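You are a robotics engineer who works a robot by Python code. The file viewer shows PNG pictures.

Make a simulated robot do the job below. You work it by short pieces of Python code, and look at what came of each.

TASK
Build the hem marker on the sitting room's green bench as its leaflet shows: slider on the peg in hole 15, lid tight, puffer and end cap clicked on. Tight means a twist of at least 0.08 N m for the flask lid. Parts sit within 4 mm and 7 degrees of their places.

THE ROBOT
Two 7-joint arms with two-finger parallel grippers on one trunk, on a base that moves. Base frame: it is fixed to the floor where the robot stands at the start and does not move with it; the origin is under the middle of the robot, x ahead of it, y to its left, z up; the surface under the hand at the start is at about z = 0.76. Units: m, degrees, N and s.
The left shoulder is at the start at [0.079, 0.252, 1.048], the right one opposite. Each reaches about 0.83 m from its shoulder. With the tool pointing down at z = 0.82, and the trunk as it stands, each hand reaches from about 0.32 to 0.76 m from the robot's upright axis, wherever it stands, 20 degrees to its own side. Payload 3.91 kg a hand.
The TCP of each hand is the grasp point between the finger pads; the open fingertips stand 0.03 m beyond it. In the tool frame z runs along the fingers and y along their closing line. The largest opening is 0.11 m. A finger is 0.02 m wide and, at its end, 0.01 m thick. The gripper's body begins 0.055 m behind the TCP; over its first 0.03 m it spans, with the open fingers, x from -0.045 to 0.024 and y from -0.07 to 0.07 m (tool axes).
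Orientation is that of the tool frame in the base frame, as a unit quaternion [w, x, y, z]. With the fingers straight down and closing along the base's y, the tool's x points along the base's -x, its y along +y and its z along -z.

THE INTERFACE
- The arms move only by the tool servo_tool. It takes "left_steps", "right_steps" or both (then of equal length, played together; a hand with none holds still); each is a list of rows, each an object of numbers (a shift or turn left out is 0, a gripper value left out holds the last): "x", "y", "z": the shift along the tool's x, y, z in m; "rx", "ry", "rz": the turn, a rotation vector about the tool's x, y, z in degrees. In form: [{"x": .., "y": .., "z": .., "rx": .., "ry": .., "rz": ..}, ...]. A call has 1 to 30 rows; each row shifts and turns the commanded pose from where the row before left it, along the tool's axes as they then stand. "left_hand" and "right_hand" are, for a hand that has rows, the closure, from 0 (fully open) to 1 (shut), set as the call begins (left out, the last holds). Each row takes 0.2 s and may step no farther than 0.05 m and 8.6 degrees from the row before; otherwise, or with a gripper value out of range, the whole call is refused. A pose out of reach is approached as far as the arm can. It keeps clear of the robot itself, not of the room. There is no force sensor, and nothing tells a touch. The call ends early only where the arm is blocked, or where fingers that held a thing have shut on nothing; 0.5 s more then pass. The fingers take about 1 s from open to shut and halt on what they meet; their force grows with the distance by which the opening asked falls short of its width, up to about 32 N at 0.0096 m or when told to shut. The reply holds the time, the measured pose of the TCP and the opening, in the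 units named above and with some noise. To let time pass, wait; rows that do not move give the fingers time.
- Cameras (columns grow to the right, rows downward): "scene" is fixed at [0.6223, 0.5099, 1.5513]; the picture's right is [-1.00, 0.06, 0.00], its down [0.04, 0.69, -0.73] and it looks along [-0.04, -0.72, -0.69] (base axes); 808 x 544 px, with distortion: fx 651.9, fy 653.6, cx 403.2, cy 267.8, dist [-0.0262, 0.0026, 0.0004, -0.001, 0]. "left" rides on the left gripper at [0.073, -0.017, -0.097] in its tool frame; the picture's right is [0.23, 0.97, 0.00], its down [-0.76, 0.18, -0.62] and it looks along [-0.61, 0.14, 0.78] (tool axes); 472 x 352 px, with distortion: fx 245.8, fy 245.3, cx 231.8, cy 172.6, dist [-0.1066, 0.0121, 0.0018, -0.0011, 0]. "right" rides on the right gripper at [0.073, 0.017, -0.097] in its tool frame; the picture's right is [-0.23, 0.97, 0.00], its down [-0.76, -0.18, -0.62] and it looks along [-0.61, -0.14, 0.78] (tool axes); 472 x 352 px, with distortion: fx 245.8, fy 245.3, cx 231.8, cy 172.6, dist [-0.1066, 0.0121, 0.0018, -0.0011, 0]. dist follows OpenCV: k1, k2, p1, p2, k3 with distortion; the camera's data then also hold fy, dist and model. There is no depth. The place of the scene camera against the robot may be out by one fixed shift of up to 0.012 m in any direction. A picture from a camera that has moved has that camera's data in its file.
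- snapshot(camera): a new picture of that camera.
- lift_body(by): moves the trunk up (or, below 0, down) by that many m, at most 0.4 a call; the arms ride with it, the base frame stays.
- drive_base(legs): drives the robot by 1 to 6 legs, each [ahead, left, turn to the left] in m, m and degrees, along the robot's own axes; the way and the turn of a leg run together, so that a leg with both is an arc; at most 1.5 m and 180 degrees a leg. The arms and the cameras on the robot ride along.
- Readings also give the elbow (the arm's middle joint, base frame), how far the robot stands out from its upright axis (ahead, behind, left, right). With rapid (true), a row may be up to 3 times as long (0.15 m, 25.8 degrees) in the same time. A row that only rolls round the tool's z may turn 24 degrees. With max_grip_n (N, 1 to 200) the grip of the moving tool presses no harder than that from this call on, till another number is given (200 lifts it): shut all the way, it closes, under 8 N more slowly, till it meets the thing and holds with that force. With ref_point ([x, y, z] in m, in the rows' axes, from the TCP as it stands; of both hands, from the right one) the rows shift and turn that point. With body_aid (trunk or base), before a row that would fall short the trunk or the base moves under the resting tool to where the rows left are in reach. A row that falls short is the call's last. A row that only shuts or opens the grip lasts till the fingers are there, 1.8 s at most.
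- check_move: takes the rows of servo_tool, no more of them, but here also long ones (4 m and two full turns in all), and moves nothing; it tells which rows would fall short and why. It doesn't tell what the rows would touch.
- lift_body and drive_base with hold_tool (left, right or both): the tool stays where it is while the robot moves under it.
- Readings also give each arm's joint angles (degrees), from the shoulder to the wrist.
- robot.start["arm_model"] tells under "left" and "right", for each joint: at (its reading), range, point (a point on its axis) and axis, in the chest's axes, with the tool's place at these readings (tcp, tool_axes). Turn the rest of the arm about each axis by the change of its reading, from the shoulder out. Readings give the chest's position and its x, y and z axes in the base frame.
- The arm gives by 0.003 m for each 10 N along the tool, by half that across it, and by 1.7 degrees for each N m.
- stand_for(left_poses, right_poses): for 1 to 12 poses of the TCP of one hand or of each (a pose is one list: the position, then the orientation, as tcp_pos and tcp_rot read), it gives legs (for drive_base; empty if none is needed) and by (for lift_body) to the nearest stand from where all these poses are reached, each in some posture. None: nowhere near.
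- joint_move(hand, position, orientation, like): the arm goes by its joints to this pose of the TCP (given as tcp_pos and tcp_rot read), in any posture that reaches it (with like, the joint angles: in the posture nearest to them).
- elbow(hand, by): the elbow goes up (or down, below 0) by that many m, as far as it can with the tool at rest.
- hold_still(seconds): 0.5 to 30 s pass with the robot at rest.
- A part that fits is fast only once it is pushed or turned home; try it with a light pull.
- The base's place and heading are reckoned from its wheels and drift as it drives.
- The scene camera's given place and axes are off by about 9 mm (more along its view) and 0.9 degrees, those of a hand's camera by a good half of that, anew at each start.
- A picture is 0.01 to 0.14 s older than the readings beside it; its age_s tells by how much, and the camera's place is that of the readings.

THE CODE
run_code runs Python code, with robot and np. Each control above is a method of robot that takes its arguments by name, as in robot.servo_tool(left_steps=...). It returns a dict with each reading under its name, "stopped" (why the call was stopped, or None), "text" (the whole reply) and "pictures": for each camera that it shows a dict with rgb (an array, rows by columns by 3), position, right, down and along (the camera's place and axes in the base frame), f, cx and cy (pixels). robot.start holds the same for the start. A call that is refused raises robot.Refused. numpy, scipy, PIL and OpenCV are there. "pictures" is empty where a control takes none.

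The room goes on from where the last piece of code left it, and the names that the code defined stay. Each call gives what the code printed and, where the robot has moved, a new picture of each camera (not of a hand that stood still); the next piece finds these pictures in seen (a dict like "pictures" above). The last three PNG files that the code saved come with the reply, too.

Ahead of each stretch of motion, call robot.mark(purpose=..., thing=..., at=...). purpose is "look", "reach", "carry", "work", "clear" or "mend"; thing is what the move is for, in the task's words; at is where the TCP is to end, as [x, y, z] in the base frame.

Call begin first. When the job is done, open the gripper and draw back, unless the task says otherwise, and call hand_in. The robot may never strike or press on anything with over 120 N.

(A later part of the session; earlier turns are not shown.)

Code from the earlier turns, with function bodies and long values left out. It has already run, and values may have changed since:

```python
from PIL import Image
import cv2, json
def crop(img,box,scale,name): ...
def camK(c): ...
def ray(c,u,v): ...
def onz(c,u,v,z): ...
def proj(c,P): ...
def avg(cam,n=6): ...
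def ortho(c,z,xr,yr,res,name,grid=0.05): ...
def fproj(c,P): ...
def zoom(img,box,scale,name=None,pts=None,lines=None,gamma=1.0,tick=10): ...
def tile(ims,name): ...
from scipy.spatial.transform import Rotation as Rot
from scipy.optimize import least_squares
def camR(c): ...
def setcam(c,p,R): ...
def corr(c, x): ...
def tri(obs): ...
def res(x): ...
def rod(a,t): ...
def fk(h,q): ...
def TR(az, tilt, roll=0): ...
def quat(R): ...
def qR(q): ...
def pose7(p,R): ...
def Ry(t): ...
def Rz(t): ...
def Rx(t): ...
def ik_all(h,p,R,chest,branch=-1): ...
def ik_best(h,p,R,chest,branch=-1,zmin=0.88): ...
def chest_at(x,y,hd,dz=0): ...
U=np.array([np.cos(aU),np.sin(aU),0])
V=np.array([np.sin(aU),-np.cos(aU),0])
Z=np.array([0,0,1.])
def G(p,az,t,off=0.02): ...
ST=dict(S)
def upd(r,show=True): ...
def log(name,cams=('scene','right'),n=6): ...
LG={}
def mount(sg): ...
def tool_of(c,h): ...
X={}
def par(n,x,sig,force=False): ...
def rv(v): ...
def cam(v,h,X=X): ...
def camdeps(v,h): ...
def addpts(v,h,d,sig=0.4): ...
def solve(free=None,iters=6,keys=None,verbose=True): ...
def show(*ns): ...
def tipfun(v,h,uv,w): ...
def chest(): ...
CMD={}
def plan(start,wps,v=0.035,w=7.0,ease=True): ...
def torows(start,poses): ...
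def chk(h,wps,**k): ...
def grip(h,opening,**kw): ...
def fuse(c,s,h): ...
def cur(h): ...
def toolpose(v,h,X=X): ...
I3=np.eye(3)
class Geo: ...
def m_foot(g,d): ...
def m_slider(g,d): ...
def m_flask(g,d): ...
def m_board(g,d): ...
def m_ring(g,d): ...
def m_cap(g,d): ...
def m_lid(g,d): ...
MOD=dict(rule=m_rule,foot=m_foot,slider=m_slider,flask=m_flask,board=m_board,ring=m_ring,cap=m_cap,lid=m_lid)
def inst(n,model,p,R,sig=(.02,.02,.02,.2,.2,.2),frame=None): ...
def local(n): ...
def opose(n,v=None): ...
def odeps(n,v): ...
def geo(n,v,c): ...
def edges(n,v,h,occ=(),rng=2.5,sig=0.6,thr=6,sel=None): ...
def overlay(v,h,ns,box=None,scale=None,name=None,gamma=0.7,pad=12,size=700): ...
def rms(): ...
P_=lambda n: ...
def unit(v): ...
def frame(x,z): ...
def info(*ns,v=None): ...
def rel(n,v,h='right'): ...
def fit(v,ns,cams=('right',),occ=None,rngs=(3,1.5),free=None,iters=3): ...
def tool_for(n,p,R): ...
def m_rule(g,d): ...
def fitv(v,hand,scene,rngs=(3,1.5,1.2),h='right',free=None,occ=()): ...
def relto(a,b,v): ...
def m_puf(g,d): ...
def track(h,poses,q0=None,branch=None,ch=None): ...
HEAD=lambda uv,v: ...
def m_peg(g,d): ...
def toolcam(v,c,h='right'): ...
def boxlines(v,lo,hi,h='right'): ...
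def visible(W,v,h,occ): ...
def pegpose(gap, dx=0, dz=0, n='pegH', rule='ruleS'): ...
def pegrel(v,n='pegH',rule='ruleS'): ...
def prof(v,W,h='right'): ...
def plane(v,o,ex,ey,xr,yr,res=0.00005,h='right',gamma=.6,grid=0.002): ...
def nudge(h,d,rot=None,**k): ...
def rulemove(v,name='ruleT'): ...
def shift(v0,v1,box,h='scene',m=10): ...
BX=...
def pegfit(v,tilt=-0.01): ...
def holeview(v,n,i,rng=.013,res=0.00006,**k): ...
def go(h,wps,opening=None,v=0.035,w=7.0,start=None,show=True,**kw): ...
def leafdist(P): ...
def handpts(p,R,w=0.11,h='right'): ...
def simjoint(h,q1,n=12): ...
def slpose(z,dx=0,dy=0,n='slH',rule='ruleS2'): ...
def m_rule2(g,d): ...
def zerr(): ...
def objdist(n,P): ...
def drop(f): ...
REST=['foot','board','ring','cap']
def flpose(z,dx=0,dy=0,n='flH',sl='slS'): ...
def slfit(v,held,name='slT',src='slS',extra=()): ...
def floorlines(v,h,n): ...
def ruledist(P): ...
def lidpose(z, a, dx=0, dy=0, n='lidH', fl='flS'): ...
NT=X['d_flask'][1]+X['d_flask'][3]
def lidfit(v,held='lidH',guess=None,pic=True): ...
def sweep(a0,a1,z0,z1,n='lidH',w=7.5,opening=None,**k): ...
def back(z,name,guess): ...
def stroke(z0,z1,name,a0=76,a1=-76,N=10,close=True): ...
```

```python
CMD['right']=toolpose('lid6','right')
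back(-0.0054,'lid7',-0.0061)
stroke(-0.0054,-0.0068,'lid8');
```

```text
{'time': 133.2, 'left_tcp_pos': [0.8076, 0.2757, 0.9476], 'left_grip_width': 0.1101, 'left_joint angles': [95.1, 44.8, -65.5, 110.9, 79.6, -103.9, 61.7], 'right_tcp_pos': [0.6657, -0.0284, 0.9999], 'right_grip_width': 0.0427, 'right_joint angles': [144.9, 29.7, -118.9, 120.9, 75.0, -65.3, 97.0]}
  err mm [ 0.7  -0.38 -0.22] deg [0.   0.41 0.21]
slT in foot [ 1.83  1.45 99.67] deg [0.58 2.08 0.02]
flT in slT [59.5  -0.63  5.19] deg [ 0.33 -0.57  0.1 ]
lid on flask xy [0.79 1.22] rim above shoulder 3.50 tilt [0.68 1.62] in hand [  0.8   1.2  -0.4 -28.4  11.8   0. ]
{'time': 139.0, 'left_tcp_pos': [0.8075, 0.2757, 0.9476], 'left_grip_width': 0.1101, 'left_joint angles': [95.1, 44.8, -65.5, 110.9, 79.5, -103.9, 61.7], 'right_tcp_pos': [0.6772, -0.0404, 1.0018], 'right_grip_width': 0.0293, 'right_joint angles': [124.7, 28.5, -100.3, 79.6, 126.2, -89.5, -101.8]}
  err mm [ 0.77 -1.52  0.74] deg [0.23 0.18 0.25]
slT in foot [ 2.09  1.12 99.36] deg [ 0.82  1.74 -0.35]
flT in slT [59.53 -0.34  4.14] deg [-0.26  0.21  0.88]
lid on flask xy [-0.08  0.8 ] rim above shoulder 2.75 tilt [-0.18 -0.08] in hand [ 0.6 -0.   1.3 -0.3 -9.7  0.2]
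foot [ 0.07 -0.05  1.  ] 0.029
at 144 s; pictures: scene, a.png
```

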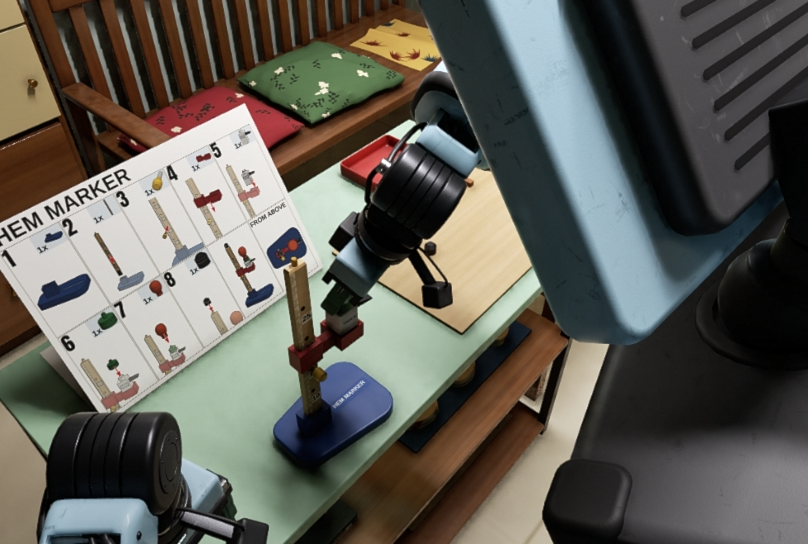

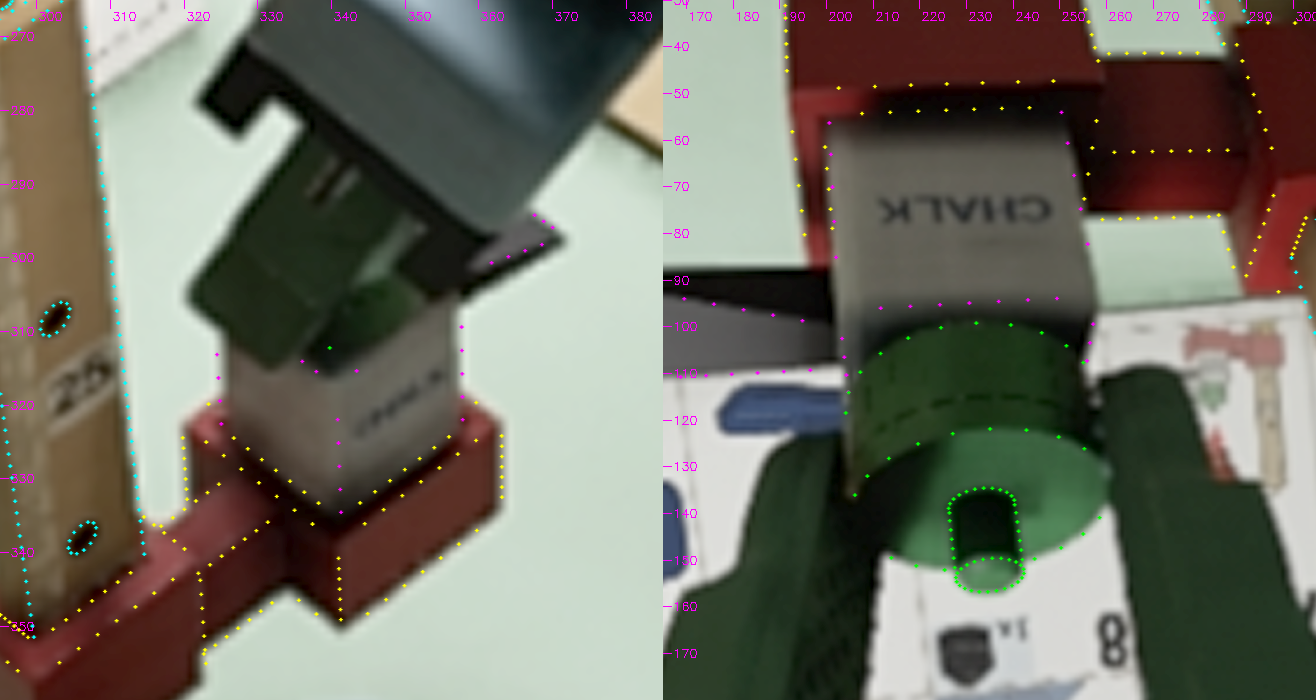

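```python
CMD['right']=toolpose('lid8','right')
back(-0.0067,'lid9',-0.0074)
stroke(-0.0067,-0.0081,'lid10');
```

```text
{'time': 144.3, 'left_tcp_pos': [0.8075, 0.2756, 0.9476], 'left_grip_width': 0.1101, 'left_joint angles': [95.1, 44.8, -65.5, 110.9, 79.6, -103.9, 61.7], 'right_tcp_pos': [0.6656, -0.0291, 1.0015], 'right_grip_width': 0.0431, 'right_joint angles': [147.1, 29.1, -121.2, 121.0, 76.3, -62.7, 96.6]}
  err mm [-0.1  -0.37  0.37] deg [ 0.2  -0.04  0.28]
slT in foot [ 1.84  0.94 99.7 ] deg [ 1.24  2.01 -0.06]
flT in slT [59.96 -0.38  4.25] deg [-0.45 -1.02 -2.  ]
lid on flask xy [0.69 0.23] rim above shoulder 3.16 tilt [1.12 0.71] in hand [  0.7   0.2   0.6 -12.5  19.6  -0. ]
{'time': 150.3, 'left_tcp_pos': [0.8075, 0.2756, 0.9476], 'left_grip_width': 0.1101, 'left_joint angles': [95.2, 44.8, -65.5, 110.9, 79.6, -104.0, 61.7], 'right_tcp_pos': [0.676, -0.0398, 1.0015], 'right_grip_width': 0.0292, 'right_joint angles': [125.0, 28.7, -100.8, 80.1, 126.5, -88.7, -101.7]}
  err mm [-0.4  -0.66  0.45] deg [-0.06 -0.25  0.23]
slT in foot [ 1.9   2.28 99.29] deg [-0.87  1.64 -1.49]
flT in slT [60.01  0.01  3.39] deg [-0.38 -0.79  0.05]
lid on flask xy [ 0.62 -0.36] rim above shoulder 2.78 tilt [ 0.5  -0.05] in hand [-0.9  0.   1.6 -0.4 31.9  0.2]
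foot [ 0.08 -0.11  1.  ] 0.0293
at 155 s; pictures: scene, a.png
```

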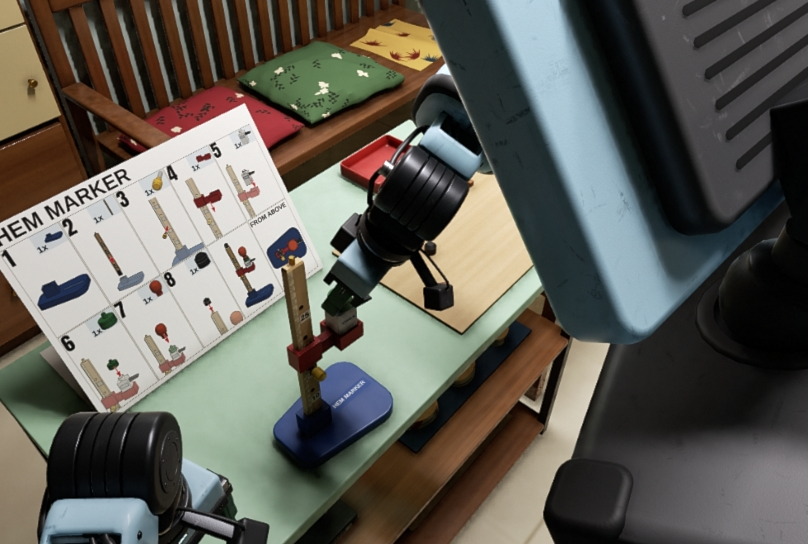

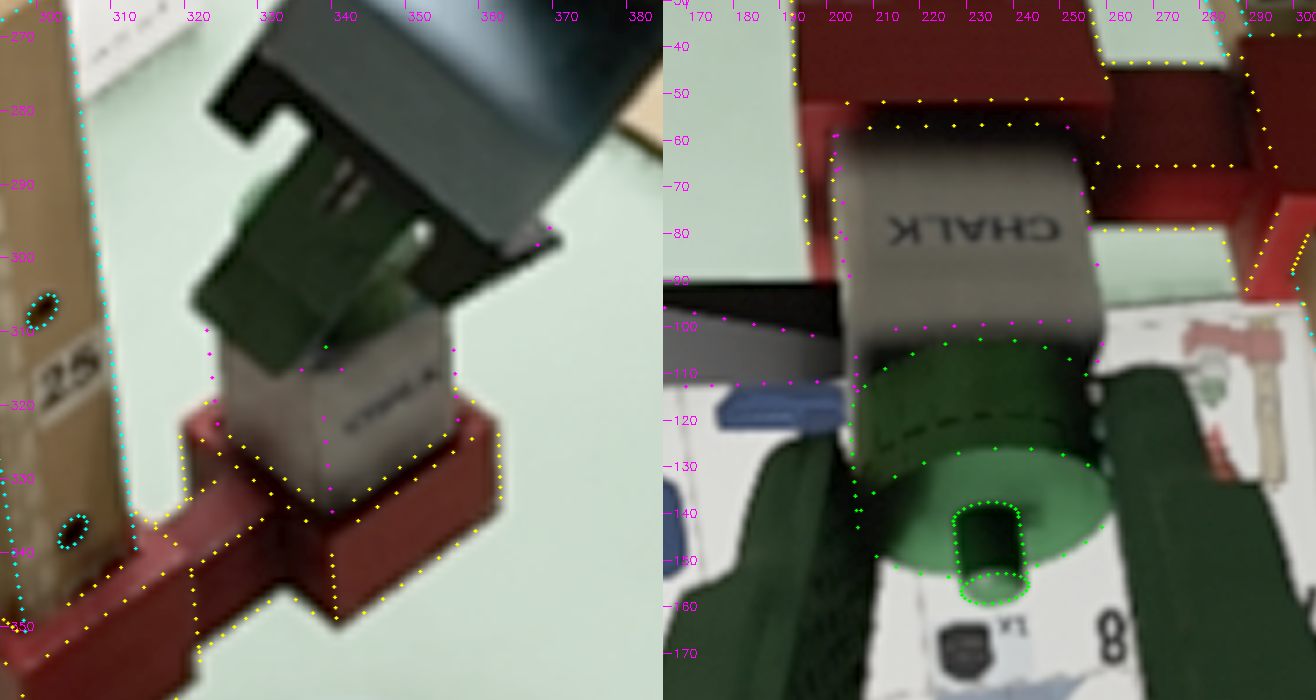

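```python
for v in('lid2','lid4','lid6','lid8','lid10'):
    a=shift('lid6',v,(208,68,252,84),'right'); b=shift('lid6',v,(220,130,248,150),'right')
    tp,tR=toolpose(v,'right'); want=lidpose(-0.006,-76)[1]
    print(v,a,b,'gap px %.2f'%(b[1]-a[1]),'tool yaw err %.2f'%np.degrees(Rot.from_matrix(tR@want.T).as_rotvec())[2])
for v in('lid1','lid3','lid5','lid7','lid9'):
    a=shift('lid5',v,(340,316,357,333),'scene',5); b=shift('lid5',v,(334,284,346,300),'scene',5); print(v,a,b,'gap px %.2f'%(b[1]-a[1]))
tile([zoom(LG[v]['right']['rgb'],(165,30,285,170),4,gamma=.55) for v in('lid6','lid8','lid10')],'a.png')
```

```text
lid2 [-0.94 -3.98  0.97] [-0.44 -0.44  0.99] gap px 3.54 tool yaw err -0.58
lid4 [ 0.29 -0.59  0.95] [0.19 0.81 0.99] gap px 1.40 tool yaw err -0.34
lid6 [0. 0. 1.] [0. 0. 1.] gap px 0.00 tool yaw err -0.28
lid8 [-0.2  -0.88  0.96] [-0.62 -2.45  0.98] gap px -1.57 tool yaw err 0.24
lid10 [1.76 3.37 0.95] [0.42 0.03 0.98] gap px -3.34 tool yaw err 0.20
lid1 [1.14 0.78 0.96] [ 0.29 -0.41  0.95] gap px -1.19
lid3 [1.07 0.62 0.98] [ 0.96 -0.13  0.99] gap px -0.75
lid5 [0. 0. 1.] [0. 0. 1.] gap px 0.00
lid7 [-0.46 -0.52  0.98] [-0.63  0.34  0.99] gap px 0.86
lid9 [0.21 0.08 0.99] [0.21 1.75 0.99] gap px 1.67
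at 155 s; pictures: a.png
```

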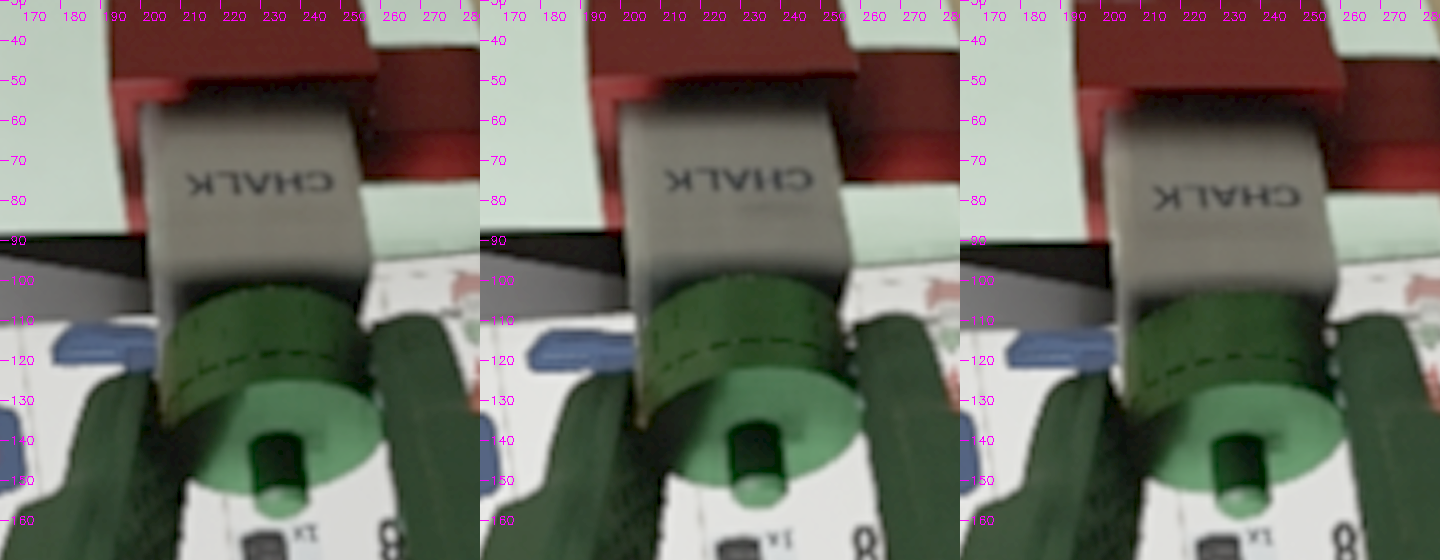

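```python
def gap(v):
    a=shift('lid5',v,(340,316,357,333),'scene',5); b=shift('lid5',v,(334,284,346,300),'scene',6); print(v,a,b,'gap px %.2f'%(b[1]-a[1]))
def gapH(v):
    a=shift('lid6',v,(208,68,252,84),'right'); b=shift('lid6',v,(220,130,248,150),'right')
    tp,tR=toolpose(v,'right'); want=lidpose(-0.006,-76)[1]
    print(v,a,b,'gap px %.2f'%(b[1]-a[1]),'tool yaw err %.2f'%np.degrees(Rot.from_matrix(tR@want.T).as_rotvec())[2])
CMD['right']=toolpose('lid10','right')
back(-0.0078,'lid11',-0.0086); gap('lid11')
Image.open('a.png').save('b.png')
stroke(-0.0078,-0.0088,'lid12'); gapH('lid12')
```

```text
{'time': 155.6, 'left_tcp_pos': [0.8075, 0.2756, 0.9475], 'left_grip_width': 0.1101, 'left_joint angles': [95.1, 44.8, -65.5, 110.9, 79.5, -103.9, 61.7], 'right_tcp_pos': [0.6629, -0.0303, 0.9995], 'right_grip_width': 0.0429, 'right_joint angles': [145.3, 30.1, -119.5, 121.4, 74.6, -64.4, 96.7]}
  err mm [ 0.4  -1.16  0.51] deg [0.17 0.24 0.15]
slT in foot [ 1.78  1.57 99.61] deg [-0.64  2.07 -0.13]
flT in slT [59.68 -0.51  4.99] deg [ 0.13 -0.41 -0.71]
lid on flask xy [0.34 1.03] rim above shoulder 1.52 tilt [0.56 1.21] in hand [  0.3   1.    0.1 -21.1   9.7   0. ]
lid11 [-1.01 -1.02  0.97] [-1.55  1.37  0.98] gap px 2.39
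{'time': 161.4, 'left_tcp_pos': [0.8075, 0.2757, 0.9476], 'left_grip_width': 0.1101, 'left_joint angles': [95.2, 44.8, -65.5, 110.9, 79.6, -104.0, 61.7], 'right_tcp_pos': [0.6771, -0.0407, 0.9991], 'right_grip_width': 0.0291, 'right_joint angles': [124.1, 28.6, -99.7, 79.6, 125.8, -89.6, -101.7]}
  err mm [ 0.71 -0.86  0.54] deg [ 0.06  0.35 -0.03]
slT in foot [ 0.74  0.32 98.88] deg [2.06 1.76 3.16]
flT in slT [60.02 -0.33  3.31] deg [ 0.61  0.08 -1.08]
lid on flask xy [ 1.25 -1.18] rim above shoulder 4.10 tilt [-0.98  4.98] in hand [-0.5  0.2  0.1  1.2 44.1 -0.7]
foot [ 0.09 -0.11  1.  ] 0.0291
lid12 [ -2.4  -11.37   0.47] [2.98 7.04 0.9 ] gap px 18.41 tool yaw err 0.04
at 166 s; pictures: scene, b.png, a.png
```

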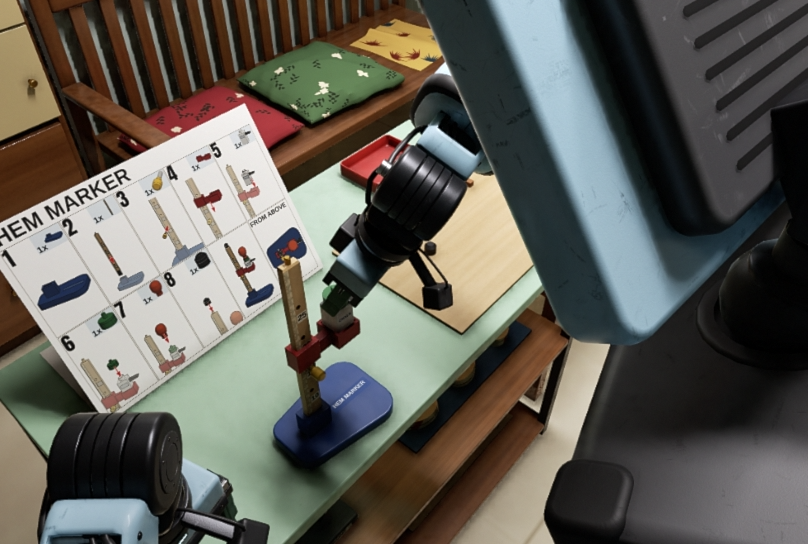

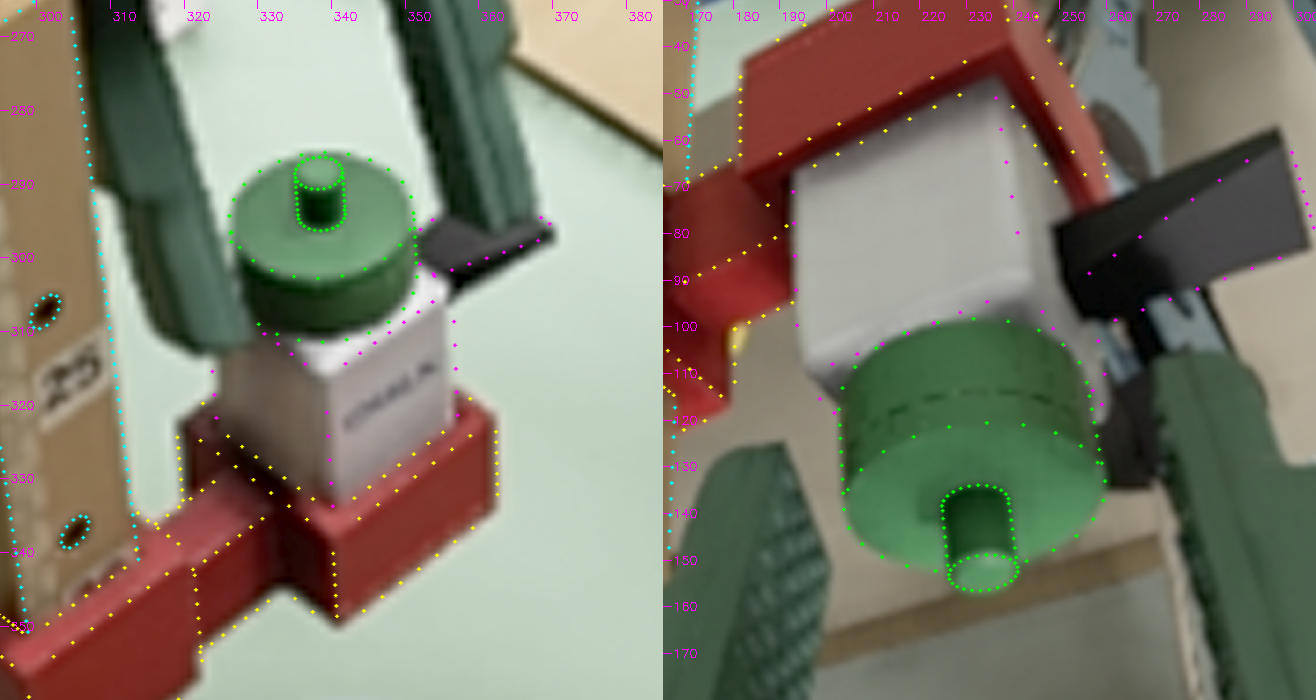

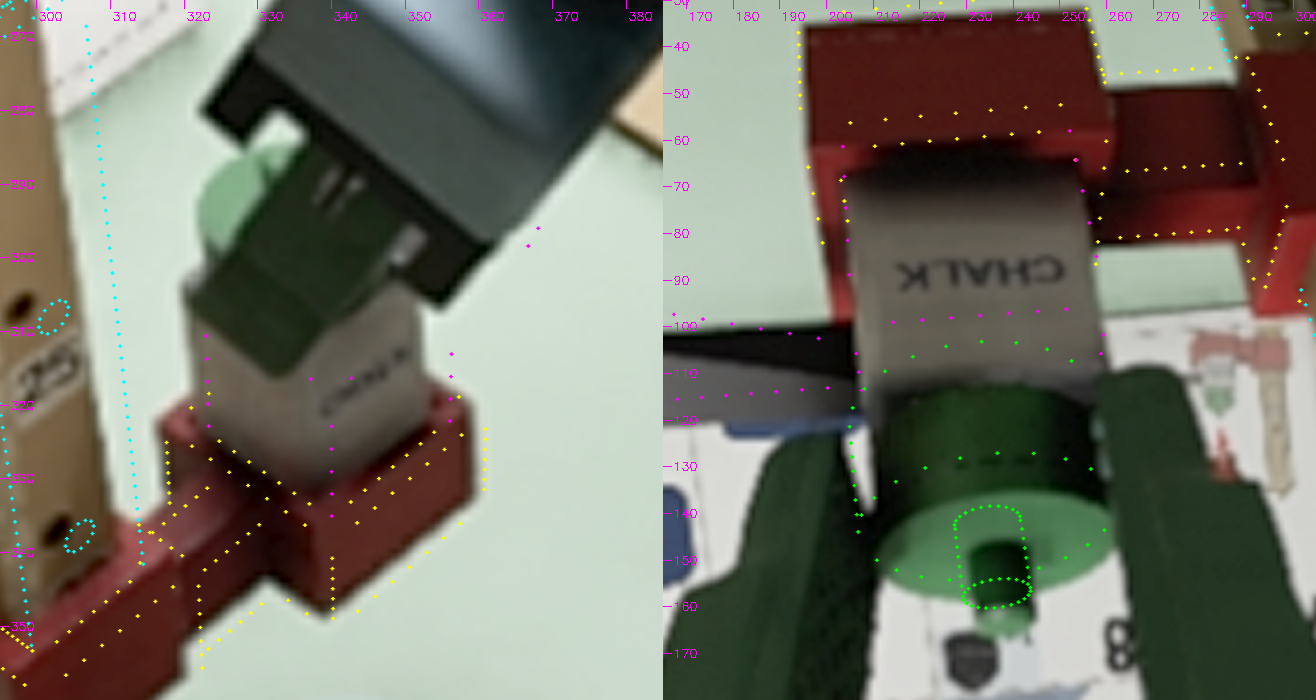

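```python
v='lid12'; drop(lambda k:k[1] in('slT','flT','lidT','ruleT')); fp,fR=opose('foot')
p,R=opose('ruleS4'); inst('ruleT','rule2',p,rv(-0.026*fR[:,0])@R,sig=(.0003,.0005,.0003,.02,.02,.03))
p,R=opose('slS4'); inst('slT','slider',p+0.0035*fR[:,1],rv(-0.07*fR[:,0]-0.03*Z)@R,sig=(.002,.003,.001,.03,.03,.06))
p,R=local('flS'); inst('flT','flask',p+[0,0,0.0005],rv(np.array([-0.04,0,-0.02]))@R,sig=(.0005,.0005,.002,.03,.02,.04),frame='slT')
inst('lidT','lid',[0,0,X['d_flask'][1]+0.001],I3,sig=(.0005,.0005,.002,.01,.01,1e-4),frame='flT')
ns=['ruleT','slT','flT','lidT']; X['v_lid12right'][:]=0
fitv(v,REST+ns,ns,rngs=(4,4,3,2,1.2),occ=['pegS4'],free=['v_'+v+'right']+['o_'+n for n in ns])
relto('ruleT','foot',None); relto('slT','foot',None); relto('flT','slT',None); relto('lidT','flT',None); p,R=rel('lidT',v); print(p+0.01*R[:,2]); show('v_lid12right')
tile([overlay(v,'scene',ns,box=(275,265,385,385),size=700),overlay(v,'right',ns,box=(165,10,325,180),size=700)],'a.png')
```

```text
ruleT in foot [ -0.12  -0.12 -33.22] deg [-1.64  0.4   0.48]
slT in foot [ 0.64  3.65 99.14] deg [-2.15  1.46  1.2 ]
flT in slT [59.6  -0.35  4.33] deg [-1.58  0.18  1.06]
lidT in flT [-0.03  0.16 52.01] deg [-0.04 -0.08 -0.  ]
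[-0.0059 -0.      0.0278]
v_lid12right [-0.5 -0.   0.2  0.2  0.3 -0.4] +- [0.2 0.2 0.2 0.8 1.2 1.2]
at 166 s; pictures: a.png
```

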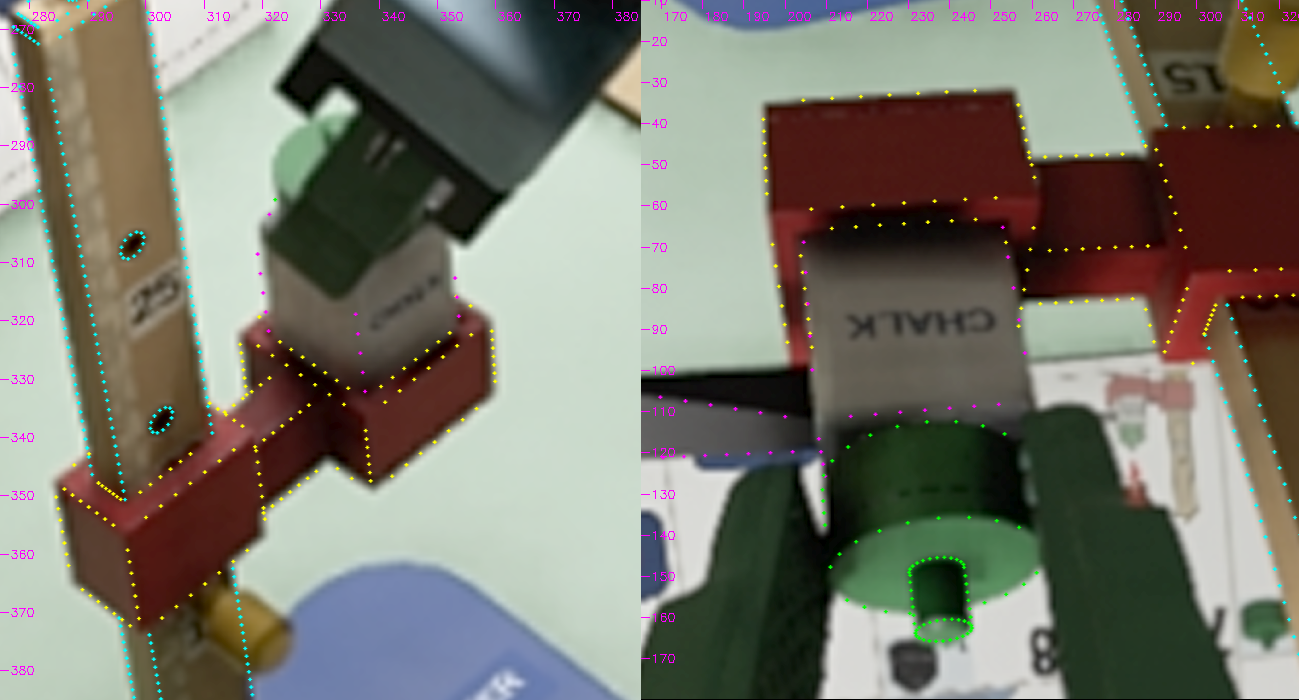

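```python
LG['lid12']['right']=avg('right',12)
grip('right',0.045); e=log('lid13',n=12)
def spring(v0,v1):
    g=lambda v:cv2.cvtColor(LG[v]['right']['rgb'],cv2.COLOR_RGB2GRAY)
    a,b=g(v0),g(v1); b=np.clip(b*(np.median(a[:60,:150])/np.median(b[:60,:150])),0,255).astype(np.uint8)
    m=np.zeros_like(a); m[5:215,5:135]=255; m[5:180,385:467]=255
    p0=cv2.goodFeaturesToTrack(a,150,0.01,6,mask=m); p1,ok,_=cv2.calcOpticalFlowPyrLK(a,b,p0,None,winSize=(13,13),maxLevel=2); p0=p0[ok[:,0]>0,0]; p1=p1[ok[:,0]>0,0]
    c=cam(v0,'right'); W=[]
    for u in p0:
        o,d=ray(c,*u); t=(0.765-o[2])/d[2]; P=o+t*d; W.append(P if t>0 and 0.42<P@V<0.95 and -0.22<P@U<0.8 else o+1.5*d)
    W=np.array(W); tp,tR=toolpose(v0,'right'); u0=fproj(c,W)
    f=lambda x:np.r_[(fproj(setcam(c,tp+x[:3]+rv(x[3:])@(c['position']-tp),rv(x[3:])@camR(c)),W)-u0-(p1-p0)).ravel()/0.1,x[:3]/0.0005]
    r=least_squares(f,np.zeros(6),loss='cauchy',x_scale=1e-3); print(len(W),'shift mm',np.round(r.x[:3]*1000,2),'rot deg',np.round(np.degrees(r.x[3:]),3),'=> twist %.2f N m'%(-np.degrees(r.x[5])/1.7),'res',np.median(np.abs(r.fun))*0.1)
spring('lid12','lid13')
lidfit('lid13',None,-0.008); gapH('lid13')
```

```text
{'time': 166.9, 'left_tcp_pos': [0.8075, 0.2757, 0.9477], 'left_grip_width': 0.1101, 'left_joint angles': [95.1, 44.8, -65.5, 110.9, 79.6, -103.9, 61.7], 'right_tcp_pos': [0.6659, -0.0297, 0.9986], 'right_grip_width': 0.0445, 'right_joint angles': [144.4, 30.1, -118.7, 120.7, 75.0, -65.2, 96.1]}
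94 shift mm [ 1.23 -0.97 -1.28] rot deg [-0.023 -0.018 -0.118] => twist 0.07 N m res 0.08188198695282267
slT in foot [ 1.76 -1.94 99.54] deg [ 0.82  1.93 -0.35]
flT in slT [59.81 -0.22  4.58] deg [-0.85  0.68  0.38]
lid on flask xy [-0.24  0.12] rim above shoulder 1.03 tilt [-0.41 -0.75] in hand [-0.2  0.1 -1.  13.1 -7.2  0. ]
lid13 [ 0.63 -3.66  0.9 ] [ 0.96 -4.8   0.88] gap px -1.14 tool yaw err -0.12
at 167 s; pictures: scene, right, a.png
```

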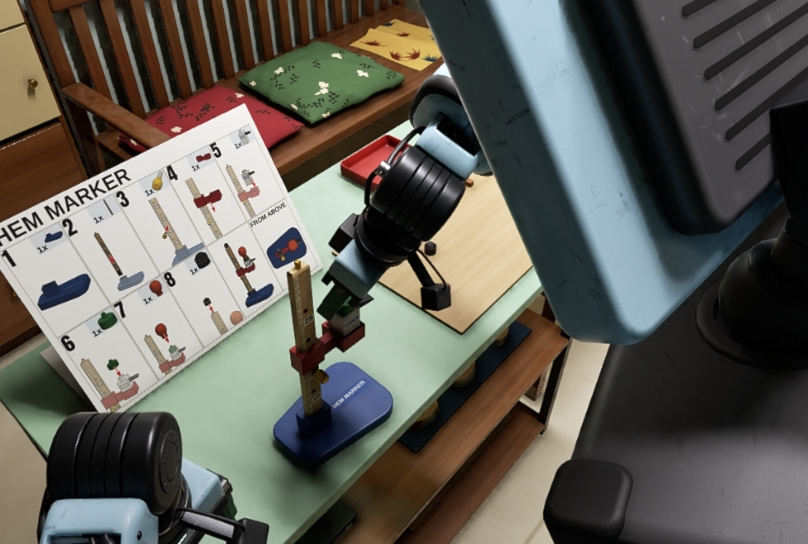

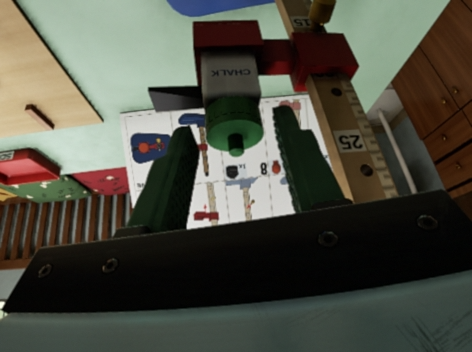

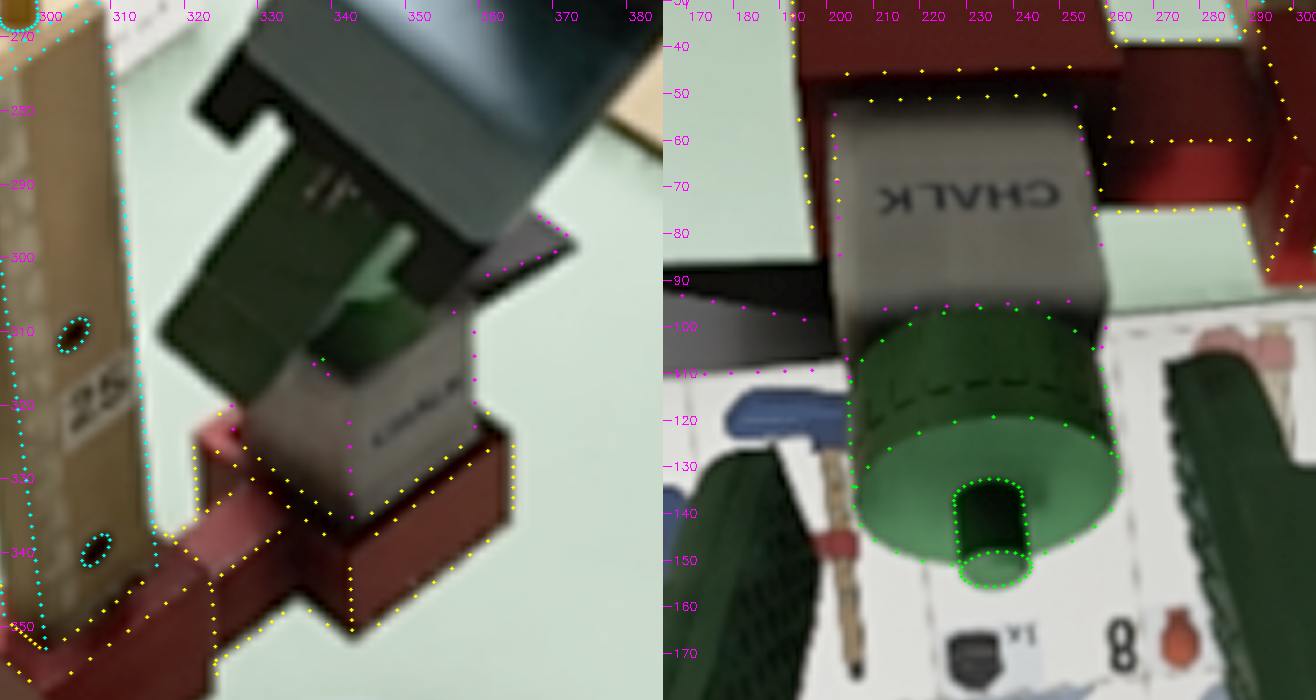

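```python
CMD['right']=toolpose('lid13','right'); q,Q=opose('flS'); d=Q.T@(opose('lidT')[0]-q); print(d,d[2]-NT); zl=d[2]-NT+0.0022; kw=dict(dx=d[0],dy=d[1])
robot.mark(purpose='work',thing='tighten the flask lid',at=list(map(float,lidpose(zl,-62,**kw)[0])))
sweep(-76,-38,zl,zl,**kw); grip('right',0,max_grip_n=20); log('lid14',n=12)
sweep(-38,-62,zl,zl,w=4,**kw); log('lid15',n=12)
lidfit('lid15',None,-0.009); print('foot',shift('lidpre','lid15',BX['footL']),ST['right_grip_width']); p,R=rel('lidT','lid15'); print(p+0.01*R[:,2])
```

```text
[ 0.0005 -0.0019  0.0507] -0.00918515735658023
  err mm [ 0.23  0.66 -0.83] deg [-0.14 -0.2  -0.04]
{'time': 169.7, 'left_tcp_pos': [0.8075, 0.2756, 0.9476], 'left_grip_width': 0.1101, 'left_joint angles': [95.2, 44.8, -65.4, 110.9, 79.6, -104.0, 61.7], 'right_tcp_pos': [0.6604, -0.0327, 1.0001], 'right_grip_width': 0.0292, 'right_joint angles': [144.0, 40.6, -119.6, 121.9, 80.6, -48.6, 49.3]}
  err mm [-0.6   0.95  0.53] deg [-0.23 -0.31  0.62]
slT in foot [ 1.79  1.09 99.42] deg [-0.2   1.62 -3.76]
flT in slT [59.85  0.14  5.64] deg [-0.27 -0.57  0.47]
lid on flask xy [0.43 0.03] rim above shoulder 0.68 tilt [0.57 0.46] in hand [ 0.4  0.  -0.3 -8.  10.  -0. ]
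foot [ 0.04 -0.07  1.  ] 0.0289
[ 0.0016 -0.0001  0.0254]
at 172 s; pictures: scene, right, a.png
```

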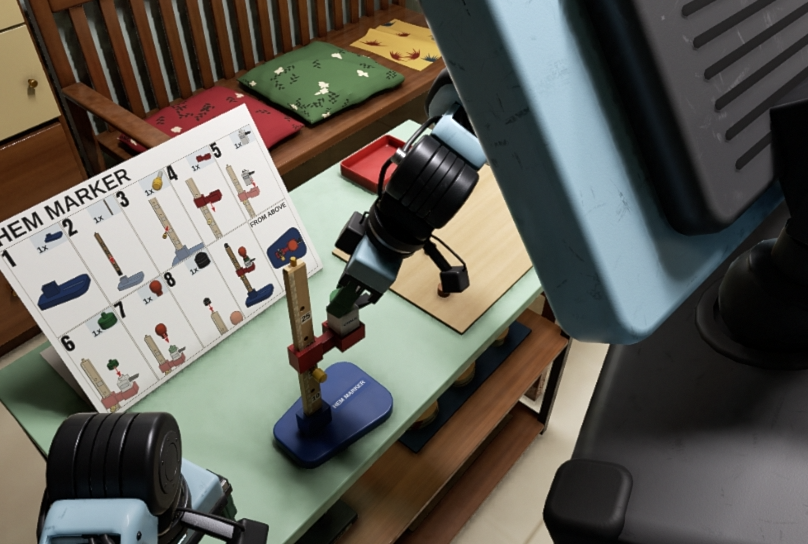

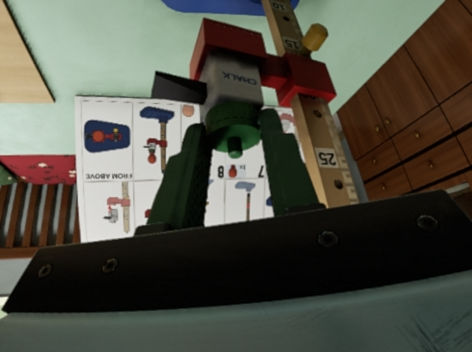

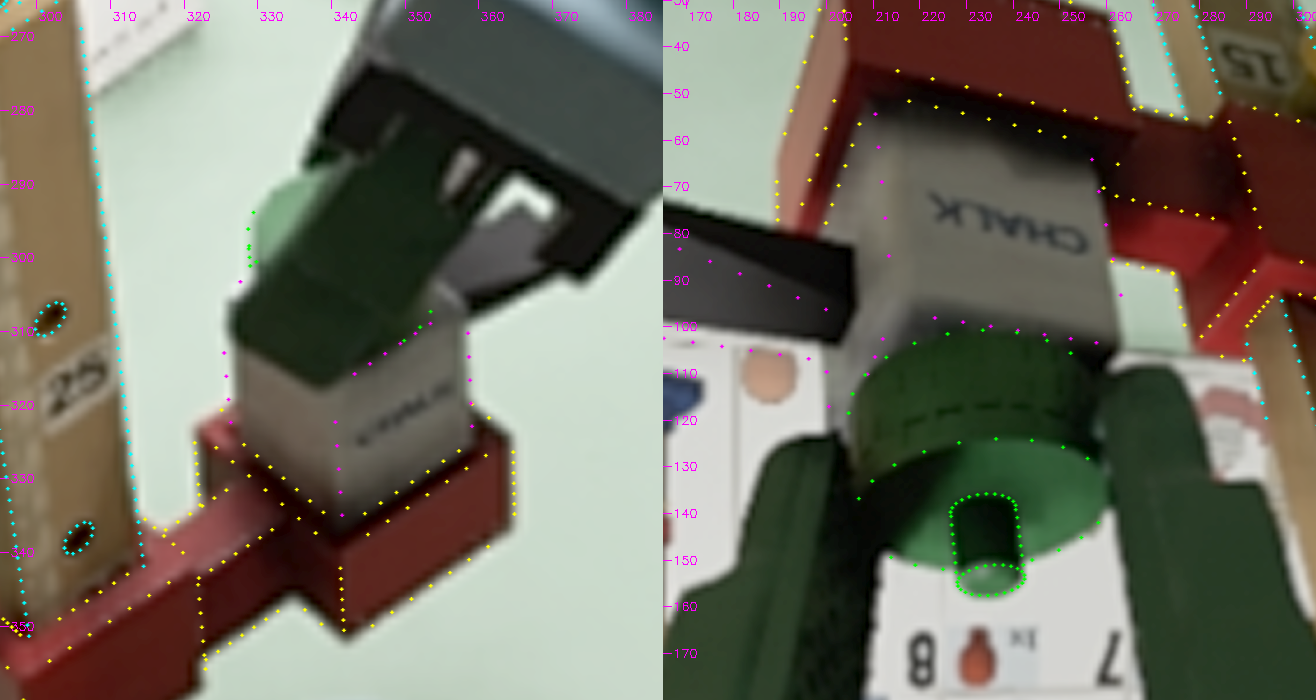

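```python
p,R=CMD['right']; sp,sR=opose('slS4'); out=(p+0.04*Z+0.015*sR[:,0]-0.012*sR[:,1],R)
robot.mark(purpose='clear',thing='flask lid',at=list(map(float,out[0])))
grip('right',0.048); e=log('lid16',n=12)
spring('lid15','lid16'); lidfit('lid16',None,-0.009)
for v in('peggrasp','peglift'): edges('puf',v,'right',rng=2,sel=lambda P:(P[:,2]>0.033)|(P[:,2]<0.012))
solve(free=['o_puf','d_puf'],iters=3); info('puf'); show('d_puf')
pp=opose('puf')[0]; ims=[]
for v in('pegpre','peggrasp'):
    c=cam(v,'right'); lat=unit(np.cross(pp-c['position'],Z)); up=unit(np.cross(lat,pp+0.03*Z-c['position'])); print(up)
    ims.append(plane(v,pp+0.035*Z,lat,-up,(-.026,.026),(-.026,.044),res=0.00008,gamma=.55))
tile(ims,'b.png')
```

```text
{'time': 172.1, 'left_tcp_pos': [0.8075, 0.2755, 0.9476], 'left_grip_width': 0.1101, 'left_joint angles': [95.1, 44.8, -65.5, 110.9, 79.5, -103.9, 61.7], 'right_tcp_pos': [0.6602, -0.0299, 1.0009], 'right_grip_width': 0.0482, 'right_joint angles': [144.9, 34.4, -119.4, 123.1, 73.9, -58.9, 81.9]}
85 shift mm [ 0.05 -0.68  0.51] rot deg [ 0.109  0.264 -0.58 ] => twist 0.34 N m res 0.10458263615427654
slT in foot [ 1.95  0.05 99.21] deg [-0.45  1.86 -0.01]
flT in slT [59.8   0.1   3.21] deg [-0.56 -0.89  1.1 ]
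lid on flask xy [0.75 0.02] rim above shoulder 2.69 tilt [0.98 0.03] in hand [ 0.8  0.   1.7 -0.5 17.1  0. ]
puf [ 296.4 -357.2  760.4] yaw -0.00 z [-0.0009 -0.0001  1.    ] y [-0.      1.      0.0001]
d_puf [11.4 20.  20.6 36.7] +- [0.1 4.  0.1 0.2]
[ 0.2001 -0.4759  0.8564]
[ 0.1223 -0.3036  0.9449]
at 172 s; pictures: scene, right, a.png, b.png
```

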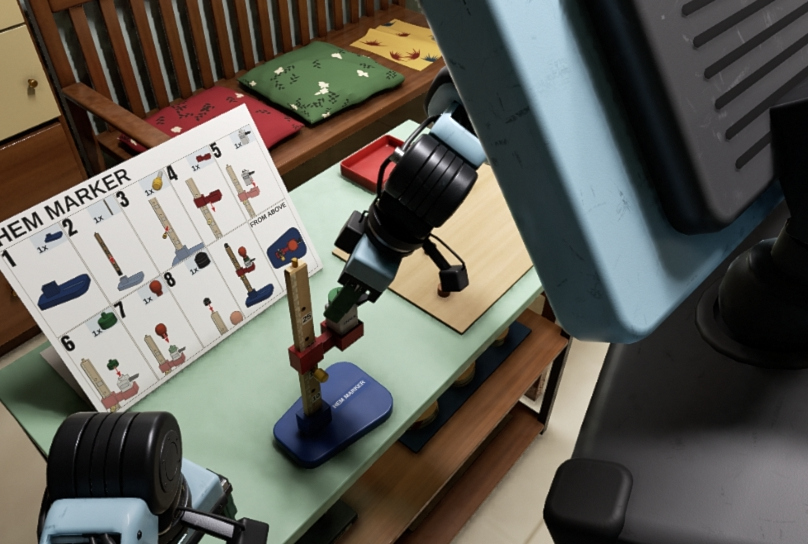

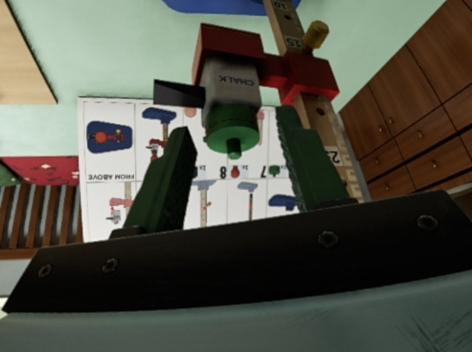

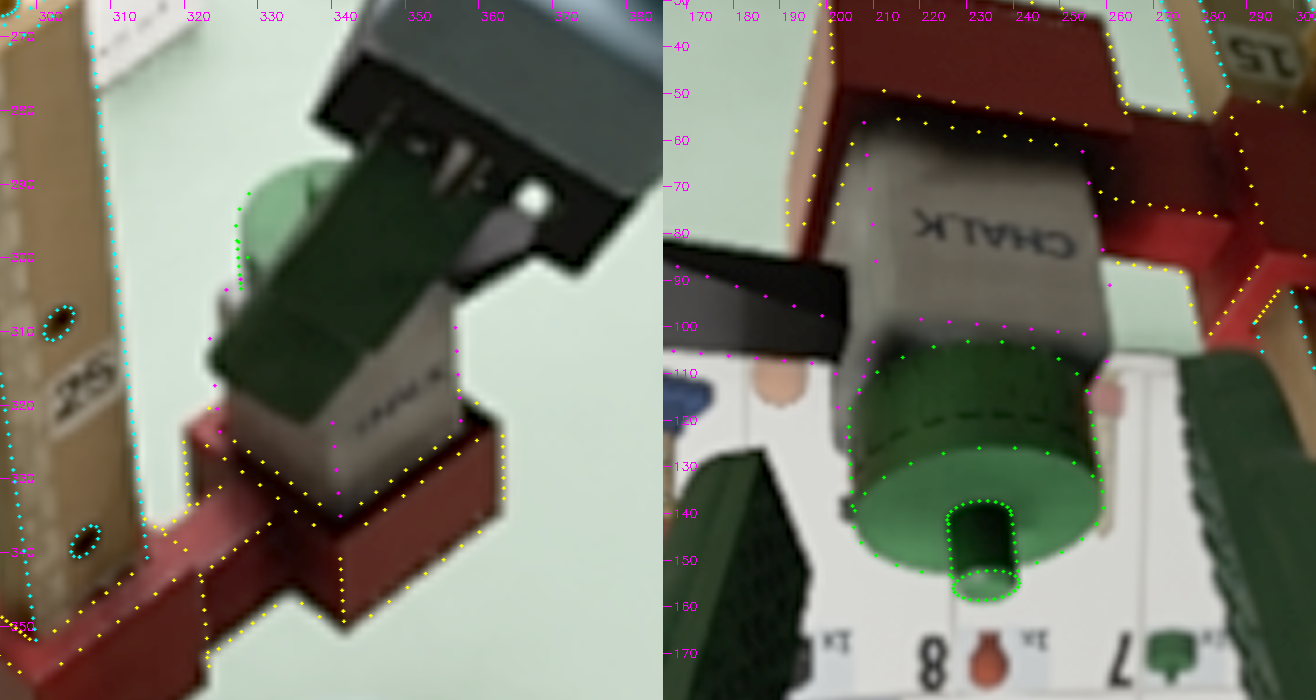

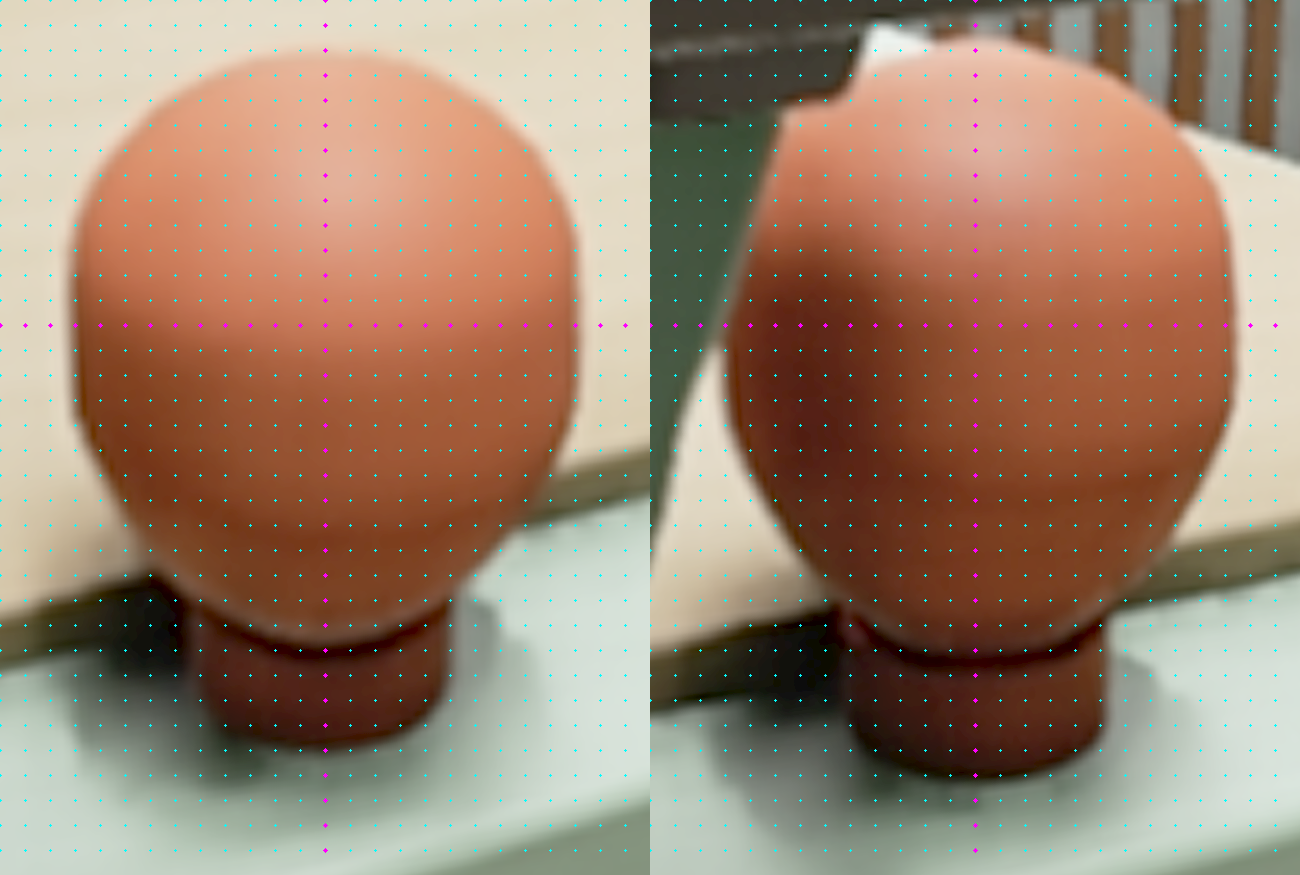

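```python
drop(lambda k:k[1] in('slT','flT','lidT','ruleT','puf') or k[2] in ['lid%d'%i for i in range(1,17)]+['flin1','flin2','flover','lidover'])
def m_puf(g,d):
    r,r1,r2,R_,Rb,zc=d
    g.cone(r,0,r,0.0105,c1=False); g.cone(r1,0.012,r2,0.021,False,False); g.cone(r2,0.021,R_,0.029,False,False); g.cone(R_,0.029,R_,0.040,False,False,n=10); g.ball(zc,Rb)
MOD['puf']=m_puf; par('d_puf',[.0113,.0125,.017,.020,.0204,.0368],[.001,.002,.002,.001,.001,.002],True)
for rng in(2,1.2):
    for v,h in(('pegpre','right'),('peggrasp','right'),('peglift','right'),('start','scene')): edges('puf',v,h,rng=rng)
    solve(free=['o_puf','d_puf'],iters=3)
info('puf'); show('d_puf'); pp=opose('puf')[0]
gpf=G(pp+0.035*Z,-40,28,0.018); pre=(gpf[0]+0.058*Z-0.012*V,gpf[1])
wps=[out,G(0.28*U+0.50*V+1.0*Z,-22,28,0),G(0.08*U+0.50*V+0.92*Z,-32,28,0),pre]
chk('right',wps+[gpf]); track('right',plan(CMD['right'],wps+[gpf])[::2])
tile([overlay(v,'right',['puf'],size=600) for v in('pegpre','peggrasp')],'a.png')
```

```text
puf [ 296.3 -357.1  760.4] yaw -0.00 z [-0.0015 -0.0002  1.    ] y [-0.      1.      0.0002]
d_puf [11.3 12.2 17.7 20.5 20.7 36.6] +- [0.1 0.2 0.1 0.1 0.2 0.3]
19 rows: every row is in reach
[ 0.654 -0.029  1.021] [ 147.   36. -117.  124.   77.  -61.   80.] 20 [ 0.36 -0.21  1.28]
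[ 0.619 -0.049  1.034] [ 151.   43. -119.  130.   79.  -63.   79.] 14 [ 0.32 -0.23  1.29]
[ 0.576 -0.112  1.011] [ 150.   57. -123.  134.   74.  -64.   72.] 10 [ 0.25 -0.26  1.25]
[ 0.533 -0.165  0.987] [ 149.   71. -126.  136.   69.  -66.   64.] 8 [ 0.18 -0.27  1.21]
[ 0.492 -0.216  0.961] [ 148.   84. -128.  134.   66.  -66.   54.] 10 [ 0.12 -0.26  1.16]
[ 0.448 -0.262  0.934] [  4.  75.  20. 132.  61. -75.  38.] 12 [ 0.06 -0.22  1.07]
[ 0.393 -0.297  0.911] [-13.  65.  39. 129.  60. -74.  27.] 15 [ 0.02 -0.18  1.04]
[ 0.316 -0.326  0.893] [-21.  52.  51. 126.  62. -75.  13.] 18 [-0.02 -0.12  1.01]
[ 0.281 -0.345  0.865] [-21.  47.  51. 122.  60. -73.   7.] 22 [-0.03 -0.1   0.99]
[ 0.29  -0.352  0.811] [-18.  46.  41. 116.  55. -66.   6.] 28 [-0.02 -0.1   0.98]
at 172 s; pictures: scene, a.png
```

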